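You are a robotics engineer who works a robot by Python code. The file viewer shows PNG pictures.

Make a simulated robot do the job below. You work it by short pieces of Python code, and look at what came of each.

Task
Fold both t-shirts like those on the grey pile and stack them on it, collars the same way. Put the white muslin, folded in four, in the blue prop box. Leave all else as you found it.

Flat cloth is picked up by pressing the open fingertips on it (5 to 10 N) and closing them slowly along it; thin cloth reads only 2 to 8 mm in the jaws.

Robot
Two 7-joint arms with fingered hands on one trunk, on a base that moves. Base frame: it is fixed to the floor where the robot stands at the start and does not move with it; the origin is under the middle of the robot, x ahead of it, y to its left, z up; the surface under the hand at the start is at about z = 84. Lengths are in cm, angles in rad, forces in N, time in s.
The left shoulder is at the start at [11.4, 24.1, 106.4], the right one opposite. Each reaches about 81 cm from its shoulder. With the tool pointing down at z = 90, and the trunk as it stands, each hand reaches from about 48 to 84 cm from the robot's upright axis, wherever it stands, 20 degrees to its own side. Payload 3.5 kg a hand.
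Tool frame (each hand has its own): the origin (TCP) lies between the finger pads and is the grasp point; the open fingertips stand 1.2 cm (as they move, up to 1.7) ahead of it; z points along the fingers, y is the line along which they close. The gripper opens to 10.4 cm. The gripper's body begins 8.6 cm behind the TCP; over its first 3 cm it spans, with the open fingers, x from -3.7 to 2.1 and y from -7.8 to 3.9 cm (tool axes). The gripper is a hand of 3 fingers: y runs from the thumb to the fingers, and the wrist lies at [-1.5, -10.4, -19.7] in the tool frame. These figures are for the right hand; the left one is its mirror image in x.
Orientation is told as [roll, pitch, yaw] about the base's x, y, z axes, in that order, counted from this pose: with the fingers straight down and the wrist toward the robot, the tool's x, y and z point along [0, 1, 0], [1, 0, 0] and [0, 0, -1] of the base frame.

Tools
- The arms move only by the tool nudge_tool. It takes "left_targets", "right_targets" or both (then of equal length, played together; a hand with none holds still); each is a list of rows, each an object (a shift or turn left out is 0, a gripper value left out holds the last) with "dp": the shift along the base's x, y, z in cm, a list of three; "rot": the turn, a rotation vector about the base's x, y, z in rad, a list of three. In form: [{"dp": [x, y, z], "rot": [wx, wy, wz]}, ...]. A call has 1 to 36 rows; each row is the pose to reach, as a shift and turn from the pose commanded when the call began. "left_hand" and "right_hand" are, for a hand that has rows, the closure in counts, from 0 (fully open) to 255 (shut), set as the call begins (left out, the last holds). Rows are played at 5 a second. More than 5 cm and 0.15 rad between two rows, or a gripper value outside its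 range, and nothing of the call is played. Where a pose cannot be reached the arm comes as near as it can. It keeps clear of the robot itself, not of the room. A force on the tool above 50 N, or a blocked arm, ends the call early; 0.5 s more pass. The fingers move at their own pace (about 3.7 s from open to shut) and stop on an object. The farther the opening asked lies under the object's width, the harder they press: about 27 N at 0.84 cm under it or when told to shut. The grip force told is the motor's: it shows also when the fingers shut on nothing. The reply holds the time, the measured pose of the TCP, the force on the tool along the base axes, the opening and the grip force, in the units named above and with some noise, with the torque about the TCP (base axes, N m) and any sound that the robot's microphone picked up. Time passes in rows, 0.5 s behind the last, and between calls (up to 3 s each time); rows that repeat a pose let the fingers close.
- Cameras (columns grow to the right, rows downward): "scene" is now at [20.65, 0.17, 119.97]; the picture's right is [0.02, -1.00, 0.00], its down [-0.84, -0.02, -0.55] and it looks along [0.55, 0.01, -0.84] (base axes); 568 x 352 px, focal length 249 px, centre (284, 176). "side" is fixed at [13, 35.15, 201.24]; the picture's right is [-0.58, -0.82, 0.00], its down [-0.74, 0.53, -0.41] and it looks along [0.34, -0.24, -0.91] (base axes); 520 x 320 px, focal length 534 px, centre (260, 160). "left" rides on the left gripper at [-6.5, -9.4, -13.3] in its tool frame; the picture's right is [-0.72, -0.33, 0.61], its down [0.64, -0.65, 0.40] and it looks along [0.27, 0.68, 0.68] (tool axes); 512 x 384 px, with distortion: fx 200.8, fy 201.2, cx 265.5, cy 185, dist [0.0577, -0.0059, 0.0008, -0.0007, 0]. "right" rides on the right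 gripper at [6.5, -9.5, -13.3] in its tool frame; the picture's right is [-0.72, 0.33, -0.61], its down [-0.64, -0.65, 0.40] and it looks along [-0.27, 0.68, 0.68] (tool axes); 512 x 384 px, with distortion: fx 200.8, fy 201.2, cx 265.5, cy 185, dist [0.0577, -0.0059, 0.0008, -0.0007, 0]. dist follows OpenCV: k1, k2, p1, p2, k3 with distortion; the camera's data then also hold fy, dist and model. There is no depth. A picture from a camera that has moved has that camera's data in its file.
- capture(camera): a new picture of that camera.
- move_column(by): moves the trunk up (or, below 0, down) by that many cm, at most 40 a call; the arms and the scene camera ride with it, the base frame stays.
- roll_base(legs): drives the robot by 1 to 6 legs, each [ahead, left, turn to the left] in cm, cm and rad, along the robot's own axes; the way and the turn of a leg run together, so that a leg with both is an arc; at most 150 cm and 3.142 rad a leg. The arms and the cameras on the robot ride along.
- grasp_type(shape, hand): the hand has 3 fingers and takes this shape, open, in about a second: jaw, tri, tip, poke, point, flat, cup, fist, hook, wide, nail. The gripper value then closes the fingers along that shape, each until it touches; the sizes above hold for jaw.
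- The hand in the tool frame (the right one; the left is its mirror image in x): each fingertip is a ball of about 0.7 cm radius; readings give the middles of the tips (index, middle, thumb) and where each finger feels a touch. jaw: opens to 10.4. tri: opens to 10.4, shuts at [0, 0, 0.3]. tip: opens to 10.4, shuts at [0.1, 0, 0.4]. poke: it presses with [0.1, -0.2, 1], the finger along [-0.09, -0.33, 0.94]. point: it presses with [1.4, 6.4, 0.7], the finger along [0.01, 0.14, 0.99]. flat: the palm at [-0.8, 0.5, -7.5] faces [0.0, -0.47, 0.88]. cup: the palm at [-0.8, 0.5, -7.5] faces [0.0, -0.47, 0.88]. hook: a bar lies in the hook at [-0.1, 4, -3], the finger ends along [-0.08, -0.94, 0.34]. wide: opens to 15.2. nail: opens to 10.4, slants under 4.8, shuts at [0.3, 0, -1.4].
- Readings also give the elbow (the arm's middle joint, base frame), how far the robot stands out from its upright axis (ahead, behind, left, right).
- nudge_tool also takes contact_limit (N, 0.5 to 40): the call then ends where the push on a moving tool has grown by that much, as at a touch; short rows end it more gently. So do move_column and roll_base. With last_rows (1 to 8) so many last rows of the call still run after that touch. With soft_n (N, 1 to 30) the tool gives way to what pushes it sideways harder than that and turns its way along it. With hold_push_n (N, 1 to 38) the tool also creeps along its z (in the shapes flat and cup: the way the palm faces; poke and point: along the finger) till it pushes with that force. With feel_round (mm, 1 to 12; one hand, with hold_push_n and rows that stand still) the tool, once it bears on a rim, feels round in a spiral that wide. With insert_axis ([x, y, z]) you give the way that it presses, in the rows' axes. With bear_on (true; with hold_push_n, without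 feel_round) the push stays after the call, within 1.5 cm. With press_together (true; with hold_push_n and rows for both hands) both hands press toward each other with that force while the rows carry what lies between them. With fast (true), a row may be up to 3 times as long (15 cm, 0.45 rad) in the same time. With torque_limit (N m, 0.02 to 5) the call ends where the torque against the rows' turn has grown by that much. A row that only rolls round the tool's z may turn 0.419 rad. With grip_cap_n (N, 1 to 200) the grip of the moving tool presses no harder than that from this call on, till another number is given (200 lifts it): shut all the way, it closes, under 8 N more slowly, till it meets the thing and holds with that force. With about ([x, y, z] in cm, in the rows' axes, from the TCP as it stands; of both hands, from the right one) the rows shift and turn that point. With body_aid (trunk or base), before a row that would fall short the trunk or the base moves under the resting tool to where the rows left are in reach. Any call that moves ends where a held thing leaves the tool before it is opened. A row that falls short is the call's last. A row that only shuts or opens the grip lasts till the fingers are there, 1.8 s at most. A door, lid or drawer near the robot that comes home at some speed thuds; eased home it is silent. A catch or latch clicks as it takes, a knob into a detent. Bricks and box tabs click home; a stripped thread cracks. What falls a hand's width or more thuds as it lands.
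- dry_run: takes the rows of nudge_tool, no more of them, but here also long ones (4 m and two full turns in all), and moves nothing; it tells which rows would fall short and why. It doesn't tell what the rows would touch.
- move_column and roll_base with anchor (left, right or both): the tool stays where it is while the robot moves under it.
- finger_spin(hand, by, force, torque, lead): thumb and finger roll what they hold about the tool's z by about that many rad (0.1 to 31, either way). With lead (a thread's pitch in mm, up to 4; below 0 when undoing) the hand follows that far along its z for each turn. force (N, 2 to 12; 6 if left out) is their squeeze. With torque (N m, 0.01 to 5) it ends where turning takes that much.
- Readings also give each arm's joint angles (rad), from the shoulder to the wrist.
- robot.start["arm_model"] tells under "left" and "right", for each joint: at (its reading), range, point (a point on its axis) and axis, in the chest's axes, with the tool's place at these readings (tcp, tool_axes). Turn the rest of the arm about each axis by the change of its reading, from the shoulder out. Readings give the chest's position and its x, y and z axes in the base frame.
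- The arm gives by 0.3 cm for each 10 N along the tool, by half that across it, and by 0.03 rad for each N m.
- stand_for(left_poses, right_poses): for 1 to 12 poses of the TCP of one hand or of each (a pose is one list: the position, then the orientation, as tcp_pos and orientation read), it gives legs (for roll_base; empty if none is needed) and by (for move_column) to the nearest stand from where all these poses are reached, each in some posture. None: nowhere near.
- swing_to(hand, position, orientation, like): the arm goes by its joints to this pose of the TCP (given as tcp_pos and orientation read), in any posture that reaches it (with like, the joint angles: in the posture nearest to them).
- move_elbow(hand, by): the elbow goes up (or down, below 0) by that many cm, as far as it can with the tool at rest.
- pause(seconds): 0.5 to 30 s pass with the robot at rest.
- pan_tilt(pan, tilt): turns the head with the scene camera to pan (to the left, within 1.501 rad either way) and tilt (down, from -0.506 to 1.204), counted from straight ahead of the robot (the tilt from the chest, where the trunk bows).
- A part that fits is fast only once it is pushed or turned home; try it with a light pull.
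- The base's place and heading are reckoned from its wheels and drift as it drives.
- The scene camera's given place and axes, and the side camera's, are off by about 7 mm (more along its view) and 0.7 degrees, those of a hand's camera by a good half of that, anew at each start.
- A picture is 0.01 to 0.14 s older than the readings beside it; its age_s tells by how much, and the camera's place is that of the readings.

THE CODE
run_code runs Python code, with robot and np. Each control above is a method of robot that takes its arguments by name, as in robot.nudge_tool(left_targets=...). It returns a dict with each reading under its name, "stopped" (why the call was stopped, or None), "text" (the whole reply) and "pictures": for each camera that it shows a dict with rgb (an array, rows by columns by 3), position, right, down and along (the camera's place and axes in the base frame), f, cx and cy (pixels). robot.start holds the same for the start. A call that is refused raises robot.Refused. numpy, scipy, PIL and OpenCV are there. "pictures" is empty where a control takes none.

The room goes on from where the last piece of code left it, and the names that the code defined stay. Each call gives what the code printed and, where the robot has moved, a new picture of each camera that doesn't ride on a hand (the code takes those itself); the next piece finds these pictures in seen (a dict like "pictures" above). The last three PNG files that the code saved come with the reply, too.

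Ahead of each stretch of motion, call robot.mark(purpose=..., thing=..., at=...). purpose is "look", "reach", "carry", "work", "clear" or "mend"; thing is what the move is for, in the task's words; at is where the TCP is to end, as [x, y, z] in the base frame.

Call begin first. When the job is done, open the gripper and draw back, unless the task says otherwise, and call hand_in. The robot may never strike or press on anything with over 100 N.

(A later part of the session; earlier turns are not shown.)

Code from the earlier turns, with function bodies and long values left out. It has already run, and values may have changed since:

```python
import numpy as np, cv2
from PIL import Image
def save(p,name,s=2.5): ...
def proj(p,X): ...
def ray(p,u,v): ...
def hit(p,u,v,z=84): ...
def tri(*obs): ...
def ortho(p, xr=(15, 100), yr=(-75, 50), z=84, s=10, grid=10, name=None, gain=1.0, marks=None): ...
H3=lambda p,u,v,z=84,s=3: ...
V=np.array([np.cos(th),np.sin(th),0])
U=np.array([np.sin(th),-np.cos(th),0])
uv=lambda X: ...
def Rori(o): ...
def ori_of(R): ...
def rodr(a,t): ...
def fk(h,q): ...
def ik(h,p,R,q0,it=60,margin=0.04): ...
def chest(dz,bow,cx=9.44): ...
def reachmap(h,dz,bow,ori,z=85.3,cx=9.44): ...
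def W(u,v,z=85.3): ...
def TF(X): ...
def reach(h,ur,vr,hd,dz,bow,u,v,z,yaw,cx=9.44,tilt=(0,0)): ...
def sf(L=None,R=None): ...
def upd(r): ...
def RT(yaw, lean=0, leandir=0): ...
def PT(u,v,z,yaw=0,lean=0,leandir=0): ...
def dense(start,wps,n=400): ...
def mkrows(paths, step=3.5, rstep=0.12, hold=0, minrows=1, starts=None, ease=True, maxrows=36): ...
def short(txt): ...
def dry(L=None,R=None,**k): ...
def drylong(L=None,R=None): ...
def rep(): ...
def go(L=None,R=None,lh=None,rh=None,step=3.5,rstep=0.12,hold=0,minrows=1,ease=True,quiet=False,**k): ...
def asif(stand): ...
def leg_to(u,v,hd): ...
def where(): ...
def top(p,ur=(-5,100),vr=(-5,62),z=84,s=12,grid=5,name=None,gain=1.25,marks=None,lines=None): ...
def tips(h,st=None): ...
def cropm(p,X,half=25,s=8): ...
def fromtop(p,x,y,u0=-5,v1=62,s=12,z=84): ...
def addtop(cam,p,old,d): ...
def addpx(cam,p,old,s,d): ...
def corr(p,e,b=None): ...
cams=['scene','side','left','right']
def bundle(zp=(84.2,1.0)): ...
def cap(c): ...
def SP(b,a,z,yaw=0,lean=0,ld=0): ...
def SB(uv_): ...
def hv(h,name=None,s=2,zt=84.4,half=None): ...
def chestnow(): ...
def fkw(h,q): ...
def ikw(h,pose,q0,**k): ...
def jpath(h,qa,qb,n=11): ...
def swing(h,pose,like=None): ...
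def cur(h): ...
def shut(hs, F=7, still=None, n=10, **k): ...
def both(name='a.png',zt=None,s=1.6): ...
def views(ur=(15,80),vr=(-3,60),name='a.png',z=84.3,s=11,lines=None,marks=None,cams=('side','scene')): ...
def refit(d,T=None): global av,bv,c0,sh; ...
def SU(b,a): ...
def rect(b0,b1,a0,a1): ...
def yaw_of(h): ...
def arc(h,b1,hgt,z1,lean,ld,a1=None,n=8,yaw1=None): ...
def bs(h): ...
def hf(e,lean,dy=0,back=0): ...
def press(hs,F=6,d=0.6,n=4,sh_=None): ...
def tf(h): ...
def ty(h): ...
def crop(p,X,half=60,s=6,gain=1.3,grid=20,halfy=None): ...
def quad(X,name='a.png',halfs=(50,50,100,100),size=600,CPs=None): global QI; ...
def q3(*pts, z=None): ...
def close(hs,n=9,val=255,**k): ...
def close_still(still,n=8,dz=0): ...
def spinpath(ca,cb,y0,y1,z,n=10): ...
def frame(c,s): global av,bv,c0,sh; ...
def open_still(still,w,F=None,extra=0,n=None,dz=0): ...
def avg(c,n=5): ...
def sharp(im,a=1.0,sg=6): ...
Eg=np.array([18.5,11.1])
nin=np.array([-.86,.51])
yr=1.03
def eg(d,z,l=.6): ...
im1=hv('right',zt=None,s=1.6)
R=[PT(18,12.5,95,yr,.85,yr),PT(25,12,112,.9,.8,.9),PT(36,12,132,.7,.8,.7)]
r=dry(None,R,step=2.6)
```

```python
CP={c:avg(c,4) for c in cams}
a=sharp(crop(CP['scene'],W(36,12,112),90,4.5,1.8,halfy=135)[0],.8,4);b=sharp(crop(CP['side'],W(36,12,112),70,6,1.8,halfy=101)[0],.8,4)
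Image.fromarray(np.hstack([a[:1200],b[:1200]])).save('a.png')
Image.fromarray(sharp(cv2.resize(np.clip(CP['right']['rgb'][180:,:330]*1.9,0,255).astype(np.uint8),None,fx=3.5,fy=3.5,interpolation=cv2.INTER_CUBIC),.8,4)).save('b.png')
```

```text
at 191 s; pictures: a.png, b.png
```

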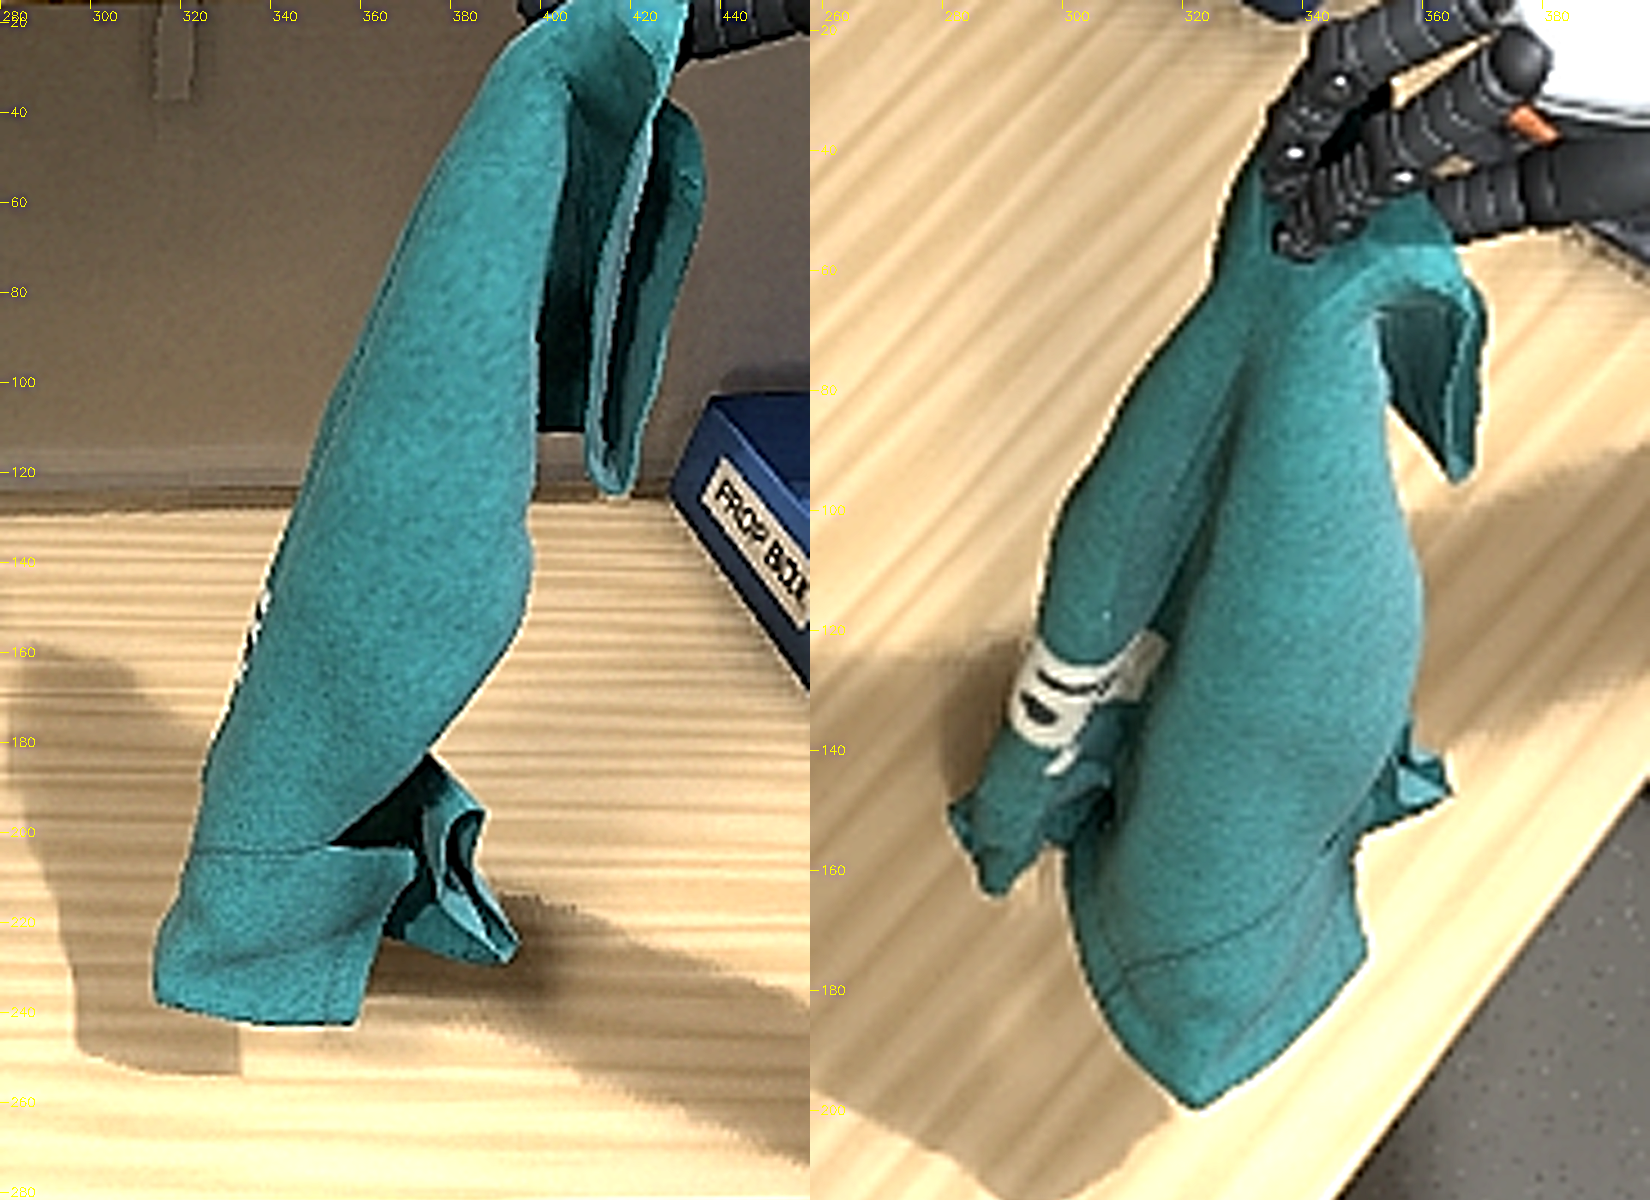

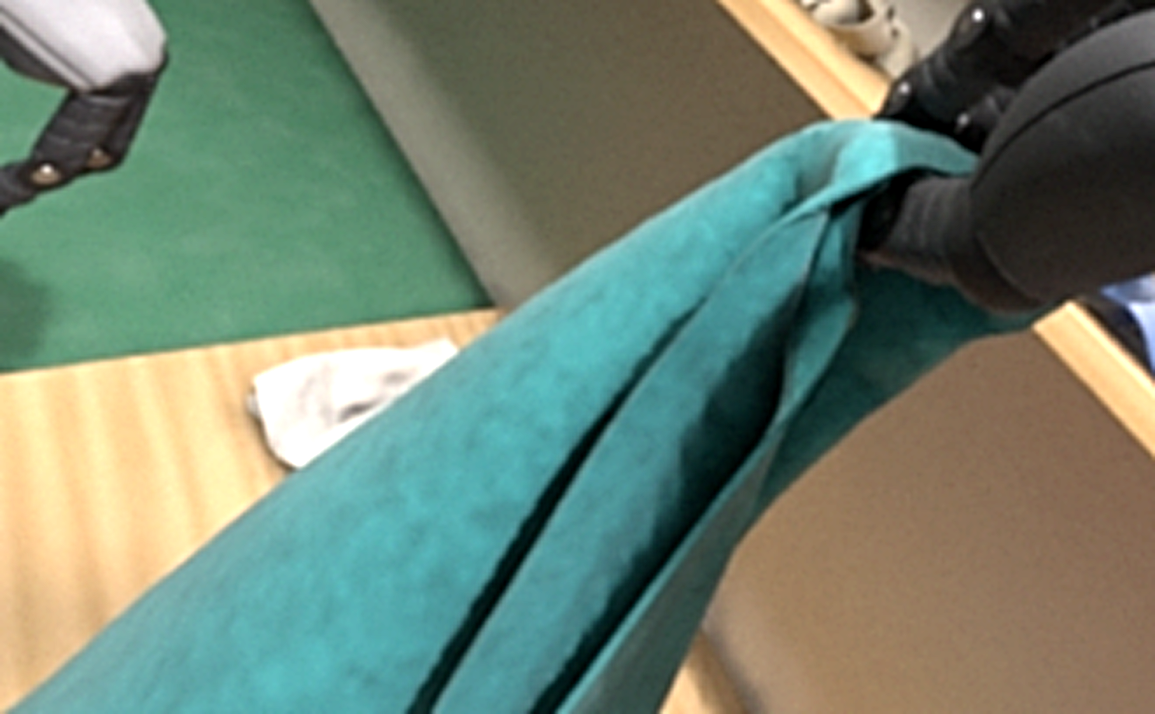

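```python
def T2(*o):
    X,e=tri(*[(CP[c],x,y) for c,x,y in o]);return TF(X).round(1),np.round(e,2)
print('tipA',T2(('scene',415.5,124),('side',366,94.5)))
def linedir(o1,o2):
    ns=[]
    for c,a,b in (o1,o2):ns.append(np.cross(ray(CP[c],*a)[1],ray(CP[c],*b)[1]))
    d=np.cross(*ns);d/=np.linalg.norm(d);return np.round([d@U,d@V,d[2]],2)
print('seam',linedir(('scene',(413,124),(410,111)),('side',(365,95),(353,76))))
print('hem',linedir(('scene',(416,124),(423,60)),('side',(367,94),(369,68))))
print('near cuff top',T2(('scene',358,242.5),('side',322,199.5)),'cuff low',T2(('scene',372,204),('side',351,174)),'far cuff',T2(('scene',394,226),('side',364,147)))
print('armpit',T2(('scene',353,203),('side',344,156)))
```

```text
tipA (array([ 39.3,   7.6, 120.3]), array([0.17, 0.17]))
seam [ 0.49  0.07 -0.87]
hem [ 0.25 -0.02 -0.97]
near cuff top (array([33.9,  6.7, 88.3]), array([3.47, 3.47])) cuff low (array([ 32.8,   2.5, 108.3]), array([2., 2.])) far cuff (array([41.3,  4.7, 99.7]), array([0.09, 0.09]))
armpit (array([ 33.4,   5.7, 105.7]), array([0.57, 0.57]))
at 191 s; pictures: none, as the robot has not moved
```

```python
robot.mark(purpose='work',thing='lay teal t-shirt out face down',at=[float(a) for a in W(46,46,88)])
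f=asif((42,-35,0))
R1=[PT(50,11,132.5,.3,.65,.3),PT(47,10,132.5,-.3,.55,-.3)]
R2=[PT(47,13,126,-.3,.55,-.3),PT(47,26,110,-.3,.7,-.3),PT(47,46,91,-.2,.7,-.2)]
r=drylong(None,f(R1+R2))
if 'every row' in r['text']:
    upd(robot.roll_base(legs=[leg_to(42,-35,0)]));where()
    go(None,R1,step=2,rstep=.08,hold=3)
    CP={c:cap(c) for c in cams};save(CP['scene'],'a.png',2);save(CP['side'],'b.png',2)
```

```text
right hand would fall short: row 5 (row 5: the arm is stretched; short by 6.2 cm and 0.017 rad; the last pose is in reach with the trunk moved by -20.0 cm; with body_aid the robot looks for a place from which the rows are in reach)
at 191 s; pictures: scene, side
```

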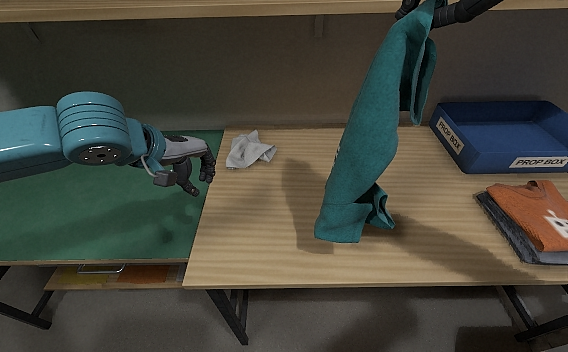

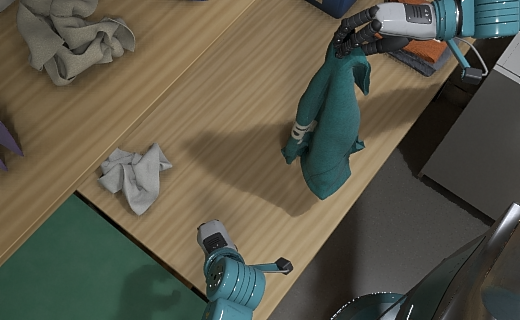

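```python
upd(robot.roll_base(legs=[leg_to(42,-35,0)]));where()
go(None,R1,step=2,rstep=.08,hold=3)
CP={c:cap(c) for c in cams};save(CP['scene'],'a.png',2);save(CP['side'],'b.png',2)
```

```text
robot u,v,hd [ 42.4 -34.7] 0.002 chest [5.78, -22.79, 123.85] [0.9537, 0.2825, -0.1029] out [54.0, 24.0, 54.0, 58.0]
left uvz [ 24.6  13.4 102.9] rpy [ 0.   -0.   -0.39] F [0.7, -0.4, -0.4] w 2.37 gF 0.0 q [ 1.7   0.97 -1.63  2.12  1.07 -1.08  0.89] elb [ -5. -10. 124.]
right uvz [ 46.9  10.  132.5] rpy [-0.   -0.55 -0.3 ] F [-1.3, -1.3, -3.8] w 0.0 gF 26.9 q [ 2.36  0.23 -1.47  1.96  1.14 -2.01  1.79] elb [ 70.  -6. 143.]
t 198.0 stopped None
  > left_mean force: [0.51, -0.2, -0.47]
  > right_mean force: [-0.78, -1.34, -3.77]
  > right joints allow a turn about the tool's z of: [1.92, -4.014]
at 198 s; pictures: scene, side, a.png, b.png
```

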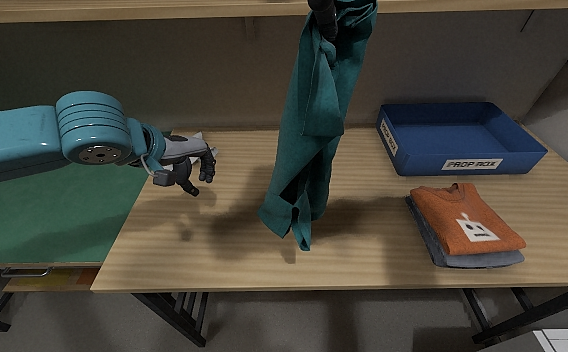

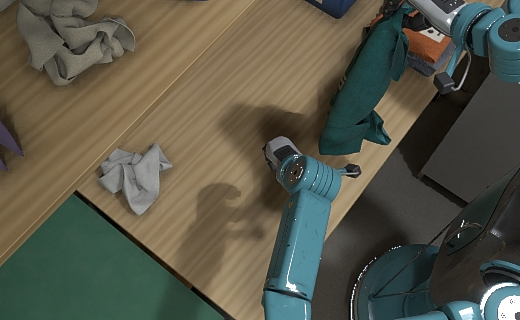

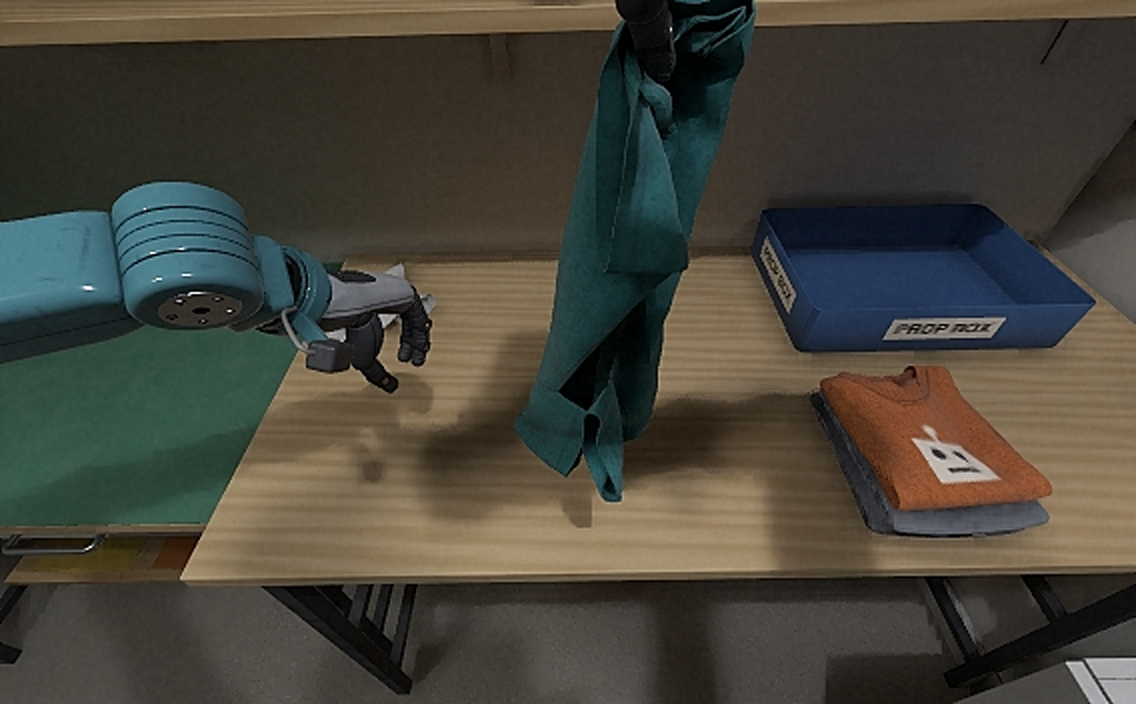

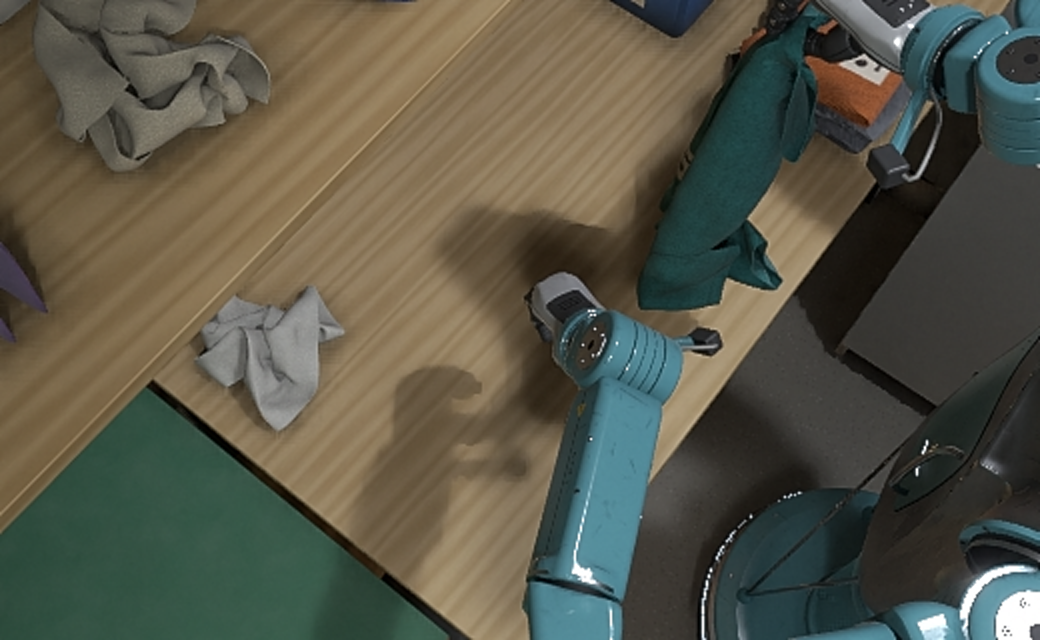

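```python
CP={c:avg(c,3) for c in ('scene','side')}
a,ia=crop(CP['scene'],W(47,8,120),70,5.5,1.9,halfy=90);b,ib=crop(CP['side'],W(47,8,120),50,8,1.9,halfy=62)
Image.fromarray(np.hstack([sharp(a[:990],.6,4),sharp(b[:990],.6,4)])).save('a.png');print(ia,ib,a.shape)
print(T2(('scene',303,135),('side',394.5,80)))
```

```text
(252, 37, 5.5) (336, 3, 8) (990, 770, 3)
(array([ 44.3,   5. , 121.1]), array([0.21, 0.21]))
at 198 s; pictures: a.png
```

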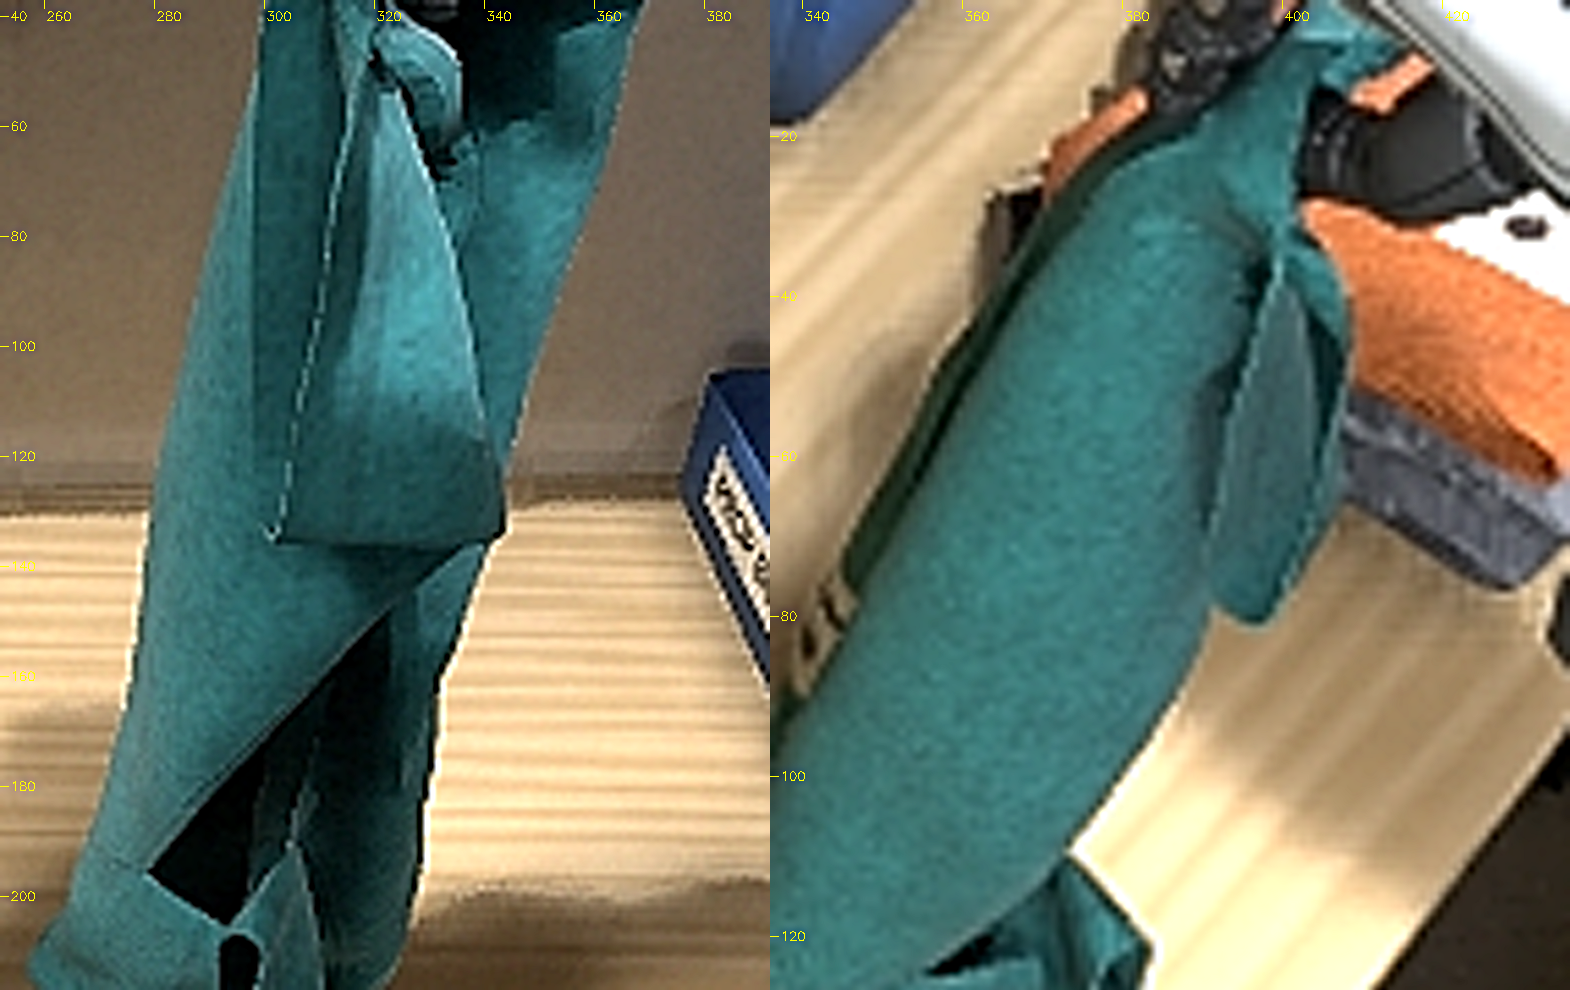

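```python
robot.mark(purpose='reach',thing='teal t-shirt, hem corner',at=[float(a) for a in W(46,4.7,122.5)])
def LA(u,v,z,l=1.35,y=0): return PT(u,v,z,y,l,-np.pi/2+y)
L=[LA(27,8,111,.6,-.2),LA(32,4.5,120,1.2,-.05),LA(39.5,4.3,123.2)]
r=drylong(L+[LA(46.2,4.7,122.5)])
if 'every row' in r['text']:
    go(L,None,lh=150)
    CP={c:cap(c) for c in cams};quad(W(44,5,121),halfs=(70,50,100,120),size=600)
```

```text
left hand would fall short: row 3 (row 3: joint 4 at its end (1 is at the shoulder); short by 1.0 cm and 0.017 rad; another posture of the arm reaches the last pose; with body_aid the robot looks for a place from which the rows are in reach)
at 198 s; pictures: scene, side
```

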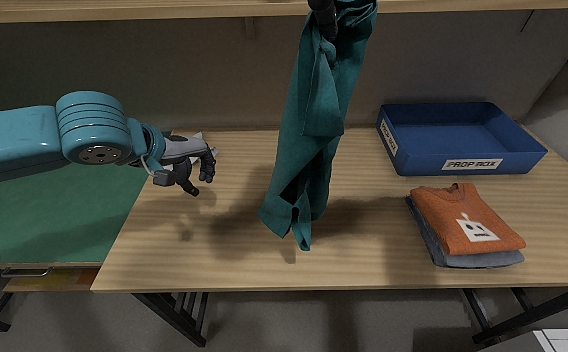

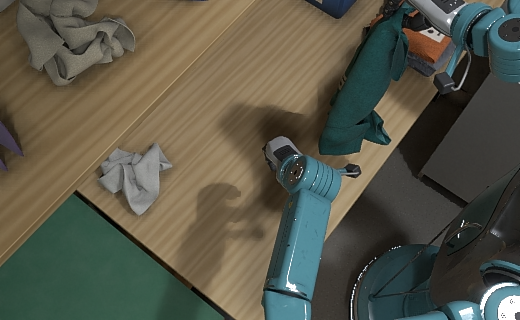

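```python
L=[LA(27,15,111,.6,-.2),LA(32,12.5,120,1.2,-.05),LA(39.3,12.2,123.2)]
R=[PT(47,13,132.5,-.3,.55,-.3),PT(47,17,132.5,-.3,.55,-.3),PT(47,18,132.5,-.3,.55,-.3)]
r=drylong(L+[LA(46.2,12.7,122.5)],R+R[-1:])
if 'every row' in r['text']:
    go(L,R,lh=150,hold=3)
    CP={c:cap(c) for c in cams};quad(W(44,13,121),halfs=(70,50,100,120),size=600)
```

```text
every row is in reach
left uvz [ 39.3  12.2 123.2] rpy [-1.35 -0.   -0.  ] F [1.1, 3.8, -1.1] w 4.2 gF 0.0 q [ 1.46  0.97 -1.23  2.22  0.87 -0.49  2.13] elb [ -5. -10. 120.]
right uvz [ 47.   18.  132.5] rpy [-0.   -0.55 -0.3 ] F [-1.3, -1.3, -4.2] w 0.0 gF 27.2 q [ 2.46  0.21 -1.76  1.74  1.15 -1.66  1.72] elb [ 70.  -7. 145.]
t 202.4 stopped None
  > left_mean force: [1.05, 3.53, -0.84]
  > right_mean force: [-1.47, -1.16, -4.43]
  > left joints allow a turn about the tool's z of: [6.283, -2.618]
  > right joints allow a turn about the tool's z of: [1.571, -2.793]
at 203 s; pictures: scene, side, a.png
```

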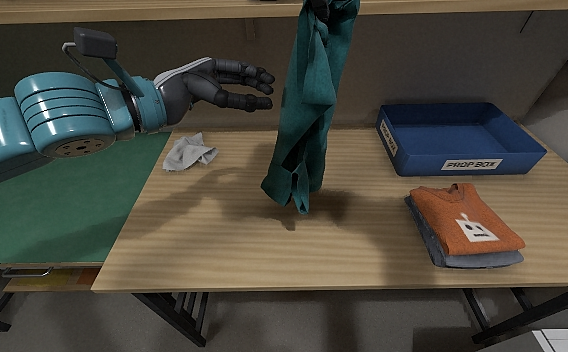

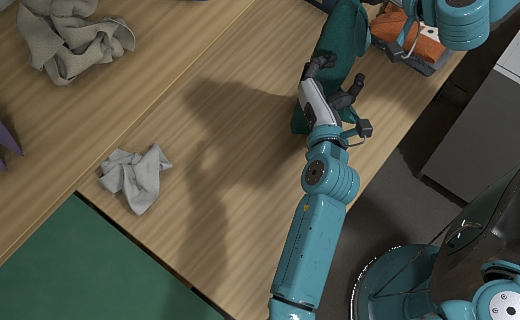

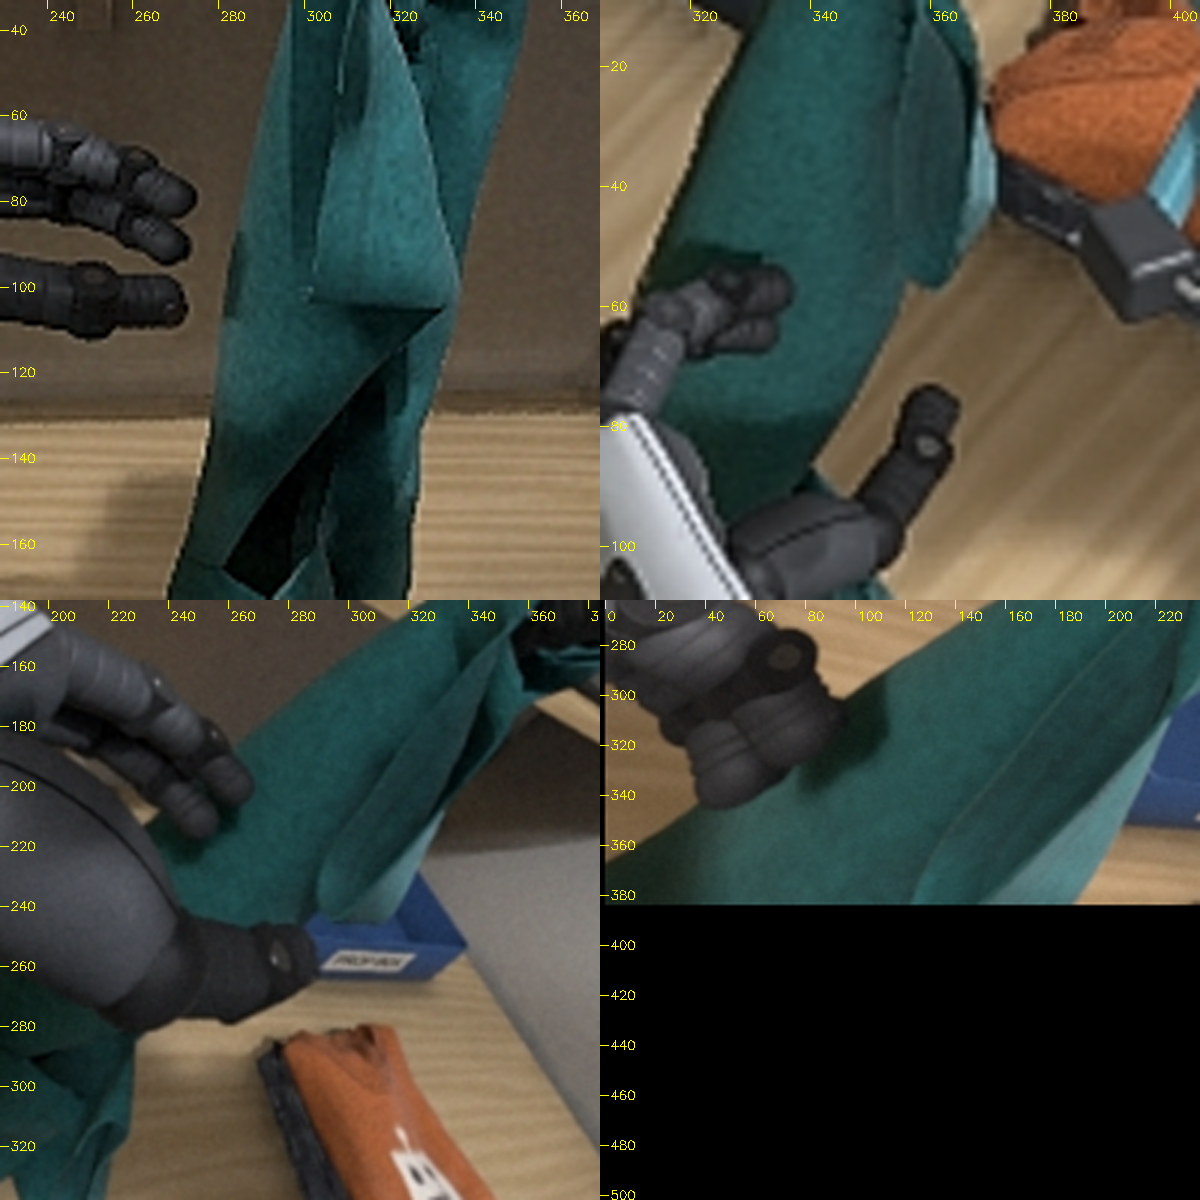

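```python
print('corner',q3((313,301),(935,287),(337,919)))
print('inner edge',q3((308,291),(903,268),(318,893)))
print('outer fold',q3((445,309),(385,920)))
print([TF(t).round(1) for t in tips('left')])
# column near surface: silhouettes
for c,pts in (('scene',[(226,290),(232,260)]),('side',[(897,310),(880,340),(650,270)]),('left',[(250,740),(300,700)])):
    for x,y in pts:
        print(c,[q3((x,y),z=z).tolist() for z in (123,120,116)])
```

```text
corner (array([ 44.5,  12.1, 121.6]), array([0.18, 0.28, 0.26]))
inner edge (array([ 44.5,  13.3, 121.4]), array([0.29, 0.31, 0.22]))
outer fold (array([ 49. ,  12.8, 120.8]), array([0.03, 0.03]))
[array([ 39.8,  15. , 123.8]), array([ 39.5,  15. , 122.1]), array([ 39.6,   9.3, 123.1])]
scene [[41.5, 10.2, 123.0], [41.4, 15.6, 120.0], [41.2, 22.9, 116.0]]
scene [[41.7, 12.1, 123.0], [41.6, 17.9, 120.0], [41.4, 25.7, 116.0]]
side [[42.3, 12.4, 123.0], [44.3, 13.2, 120.0], [47.0, 14.3, 116.0]]
side [[41.1, 12.2, 123.0], [43.1, 13.0, 120.0], [45.7, 14.0, 116.0]]
side [[38.9, 18.9, 123.0], [40.8, 19.9, 120.0], [43.3, 21.3, 116.0]]
left [[43.0, 19.3, 123.0], [47.6, 24.5, 120.0], [53.8, 31.3, 116.0]]
left [[49.2, 25.0, 123.0], [55.7, 31.9, 120.0], [64.5, 41.1, 116.0]]
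at 203 s; pictures: none, as the robot has not moved
```

```python
go([LA(42.5,11.4,123.2),LA(46.2,11.5,122.9)],None,step=1.2)
CP={c:cap(c) for c in cams};quad(W(45,13,122),halfs=(50,40,80,120),size=500)
```

```text
left uvz [ 46.2  11.5 122.9] rpy [-1.35  0.   -0.  ] F [0.8, 3.2, -0.7] w 4.2 gF 0.1 q [ 1.4   0.72 -1.19  2.21  0.64 -0.69  2.3 ] elb [  0.  -5. 118.]
right uvz [ 47.   18.  132.5] rpy [-0.   -0.55 -0.3 ] F [-0.8, -0.9, -3.9] w 0.0 gF 27.4 q [ 2.46  0.21 -1.76  1.74  1.15 -1.66  1.72] elb [ 70.  -7. 145.]
t 205.1 stopped None
  > left joints allow a turn about the tool's z of: [6.283, -2.618]
at 206 s; pictures: scene, side, a.png
```

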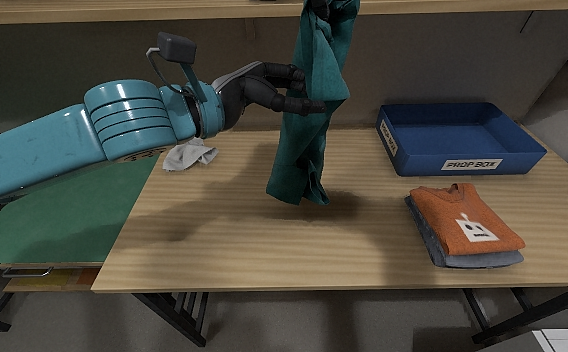

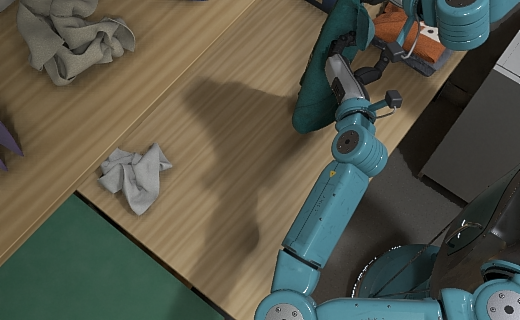

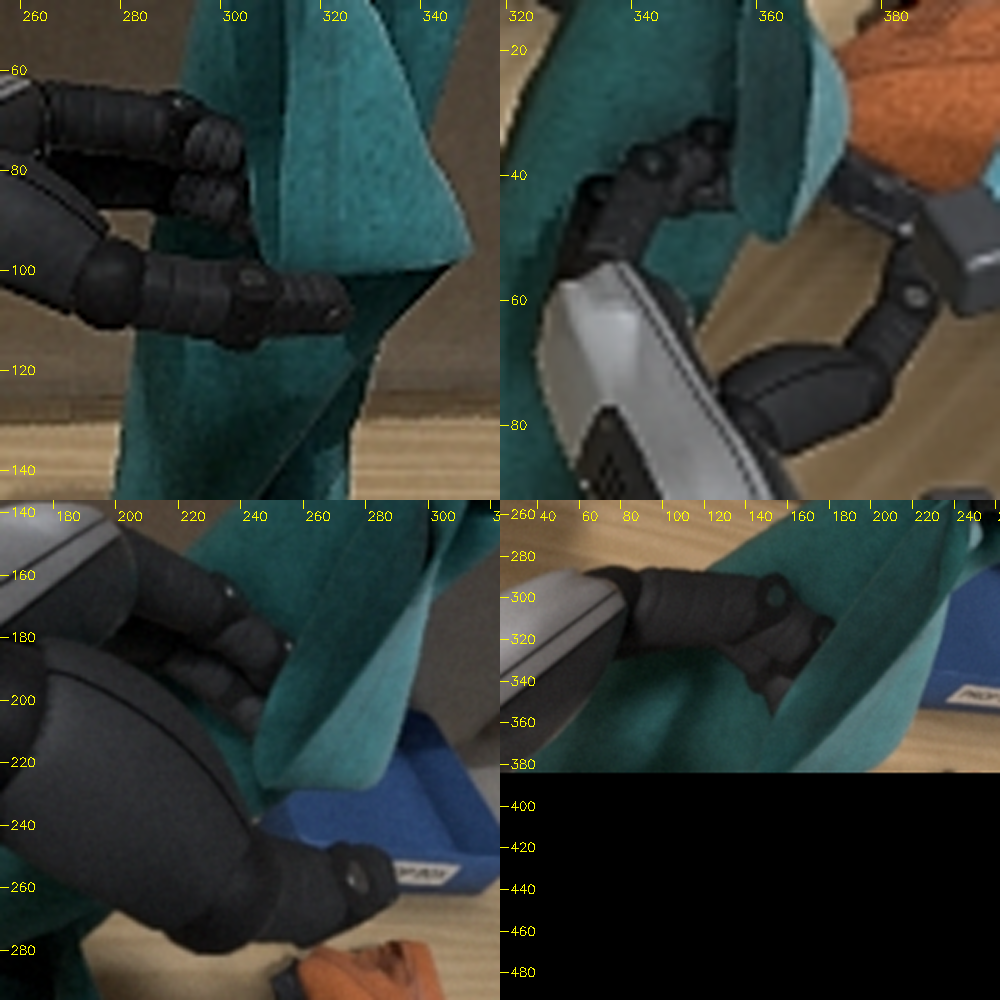

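```python
go([LA(46.9,11.8,123.3),LA(46.9,12.7,123.3)],None,lh=255,minrows=7,hold=3,ease=False)
CP={c:cap(c) for c in cams};quad(W(46,13,123),halfs=(50,40,80,120),size=450)
```

```text
left uvz [ 47.   12.7 123.3] rpy [-1.35  0.   -0.  ] F [0.4, 3.1, -0.8] w 0.0 gF 27.5 q [ 1.43  0.68 -1.2   2.15  0.67 -0.68  2.26] elb [  1.  -5. 119.]
right uvz [ 47.   18.  132.5] rpy [-0.   -0.55 -0.3 ] F [-1.1, -1.0, -4.0] w 0.0 gF 27.2 q [ 2.46  0.21 -1.76  1.74  1.15 -1.66  1.72] elb [ 70.  -7. 145.]
t 208.8 stopped None
  > left_mean force: [0.57, 3.08, -0.75]
  > right_mean force: [-1.04, -1.02, -4.09]
  > left joints allow a turn about the tool's z of: [6.283, -2.618]
at 210 s; pictures: scene, side, a.png
```

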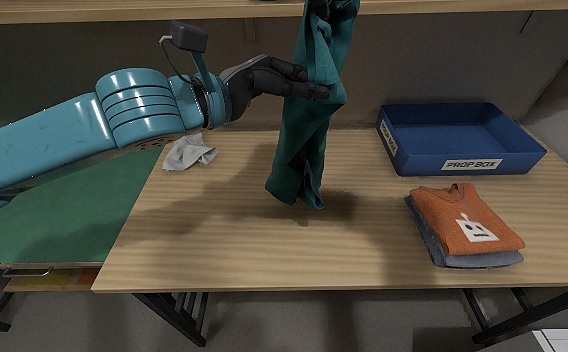

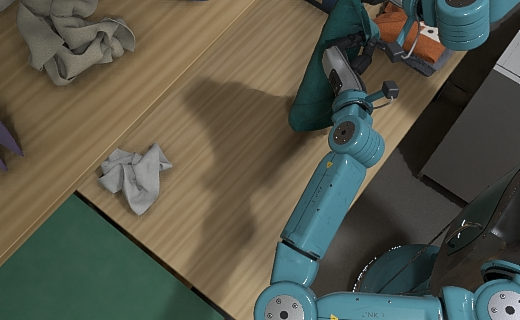

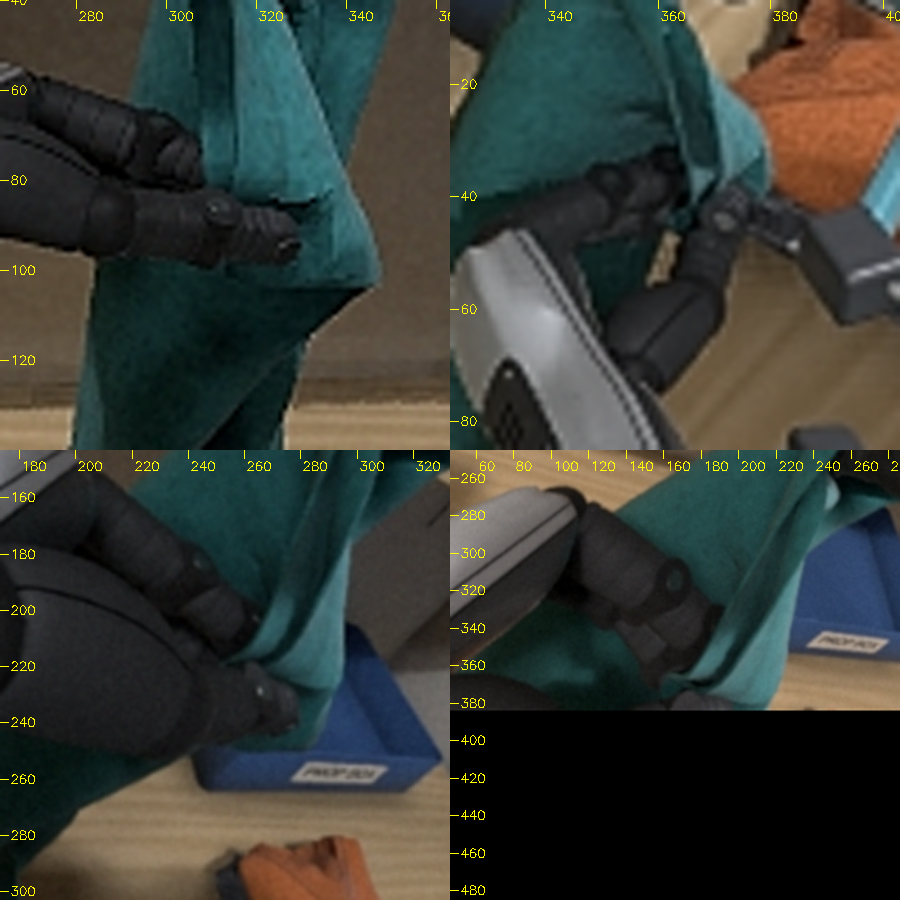

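```python
robot.mark(purpose='work',thing='hang teal t-shirt by its hem corner',at=[float(a) for a in W(36,16,133)])
L1=[LA(42,14,126.5,1.1),LA(38,16,132,.85)];R1=[PT(48,18,131,0,.55,0),PT(47.5,17,126.5,.3,.55,.3)]
L2=[LA(37,16,133,.85),LA(36,16,134,.85)];R2=[PT(51,13,128,.4,.55,.4),PT(62,10,118,.7,.7,.7)]
r=drylong(L1+L2,R1+R2)
if 'every row' in r['text']:
    go(L1,R1,step=2,quiet=True)
    close(['right'],n=5,val=140)
    go(L2,R2,step=2.5,hold=4)
    CP={c:cap(c) for c in cams};save(CP['scene'],'a.png',2);save(CP['side'],'b.png',2);hv('right','c.png',zt=None)
```

```text
every row is in reach
left uvz [ 36.   16.1 134. ] rpy [-0.85  0.    0.  ] F [1.1, 1.0, -1.7] w 0.0 gF 26.7 q [ 2.    0.77 -1.24  1.77  1.62 -1.08  1.43] elb [ -1.  -7. 132.]
right uvz [ 62.  10. 118.] rpy [ 0.   -0.71  0.7 ] F [-3.2, -1.0, -1.7] w 4.68 gF 0.0 q [ 2.11  1.52 -1.91  2.42  1.02 -0.33  0.66] elb [ 96. -25. 124.]
t 217.1 stopped None
  > left_mean force: [1.18, 0.71, -1.58]
  > right_mean force: [-3.55, -0.75, -1.82]
  > left joints allow a turn about the tool's z of: [2.443, -1.745]
  > right joints allow a turn about the tool's z of: [0.0, 0.0]
at 218 s; pictures: scene, side, a.png, b.png, c.png
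```

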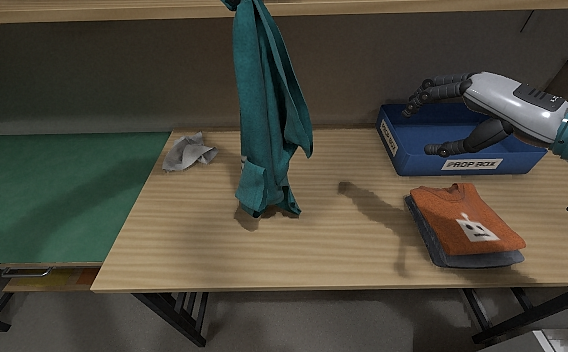

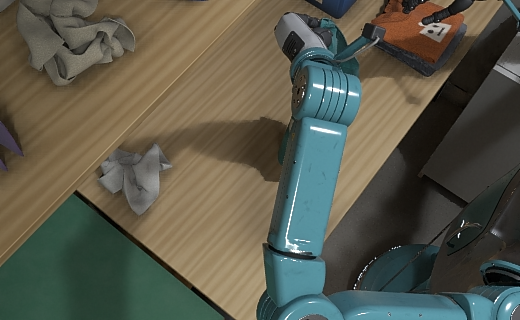

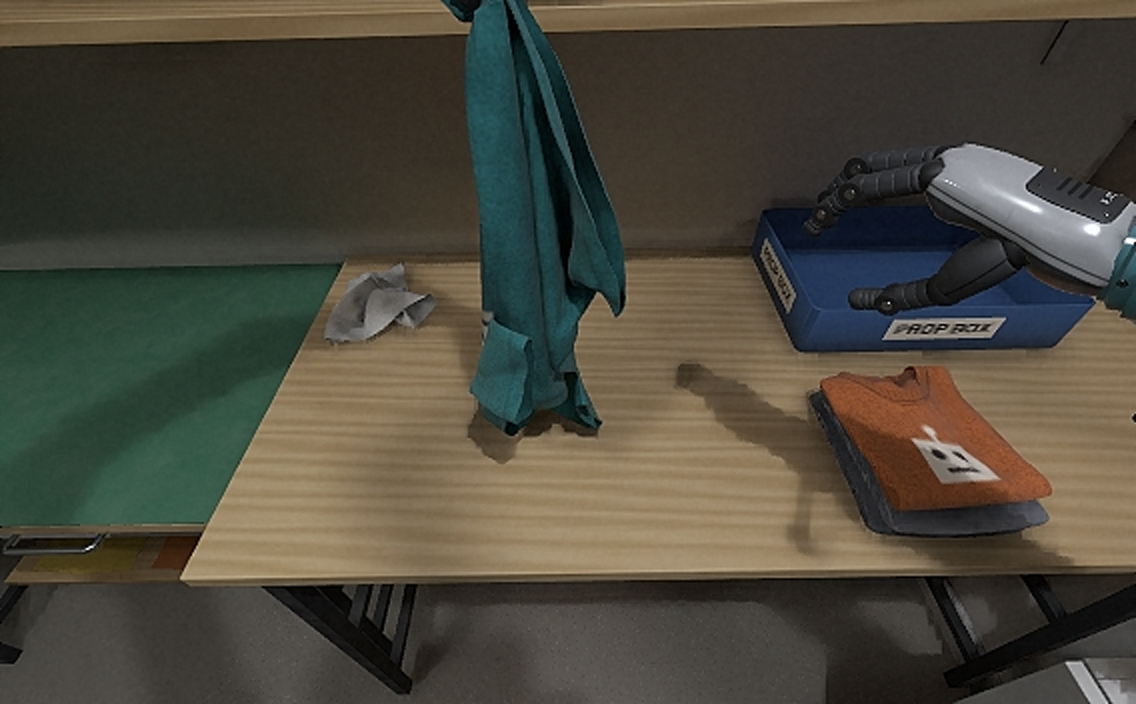

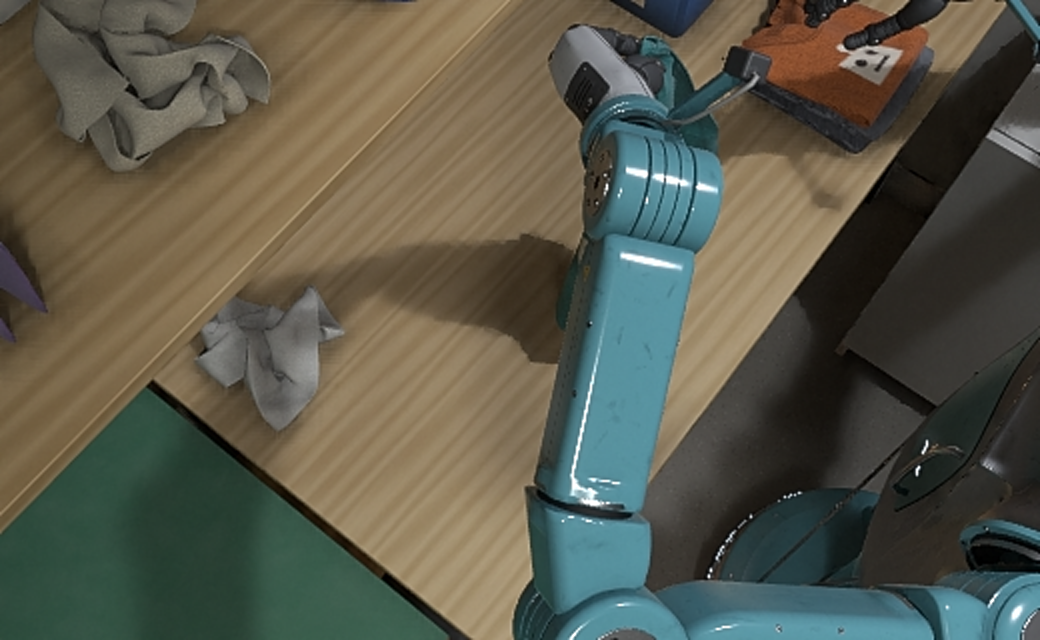

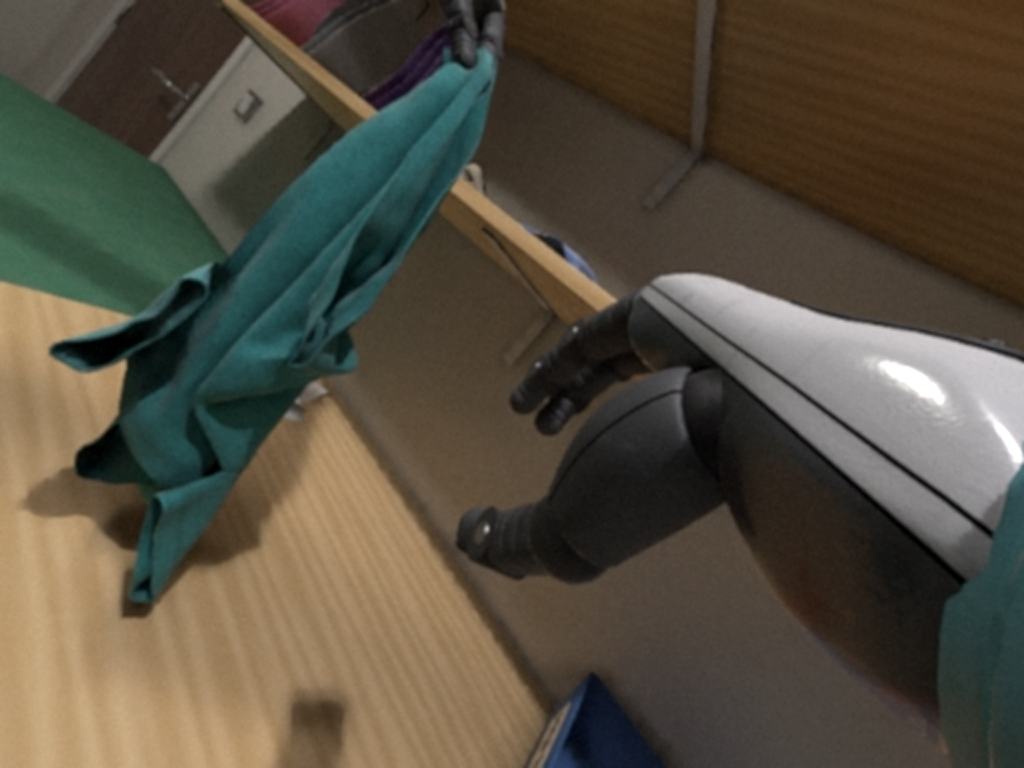

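```python
CP={c:avg(c,4) for c in ('scene','right','left')}
Xb=T2(('scene',309,157),('right',148,182));print(Xb);Xb=W(*Xb[0])
a,ia=crop(CP['scene'],Xb+[0,0,5],50,8,2.0,halfy=60);b,ib=crop(CP['right'],Xb+[0,0,4],55,8,1.8,halfy=60)
Image.fromarray(np.hstack([sharp(a,.7,5),sharp(b,.7,5)])).save('a.png');print(ia,ib)
save(np.clip(CP['left']['rgb']*1.4,0,255).astype(np.uint8),'b.png',1.6)
```

```text
(array([ 46. ,  12.9, 110.4]), array([0.03, 0.03]))
(260, 73, 8) (113, 99, 8)
at 218 s; pictures: a.png, b.png
```

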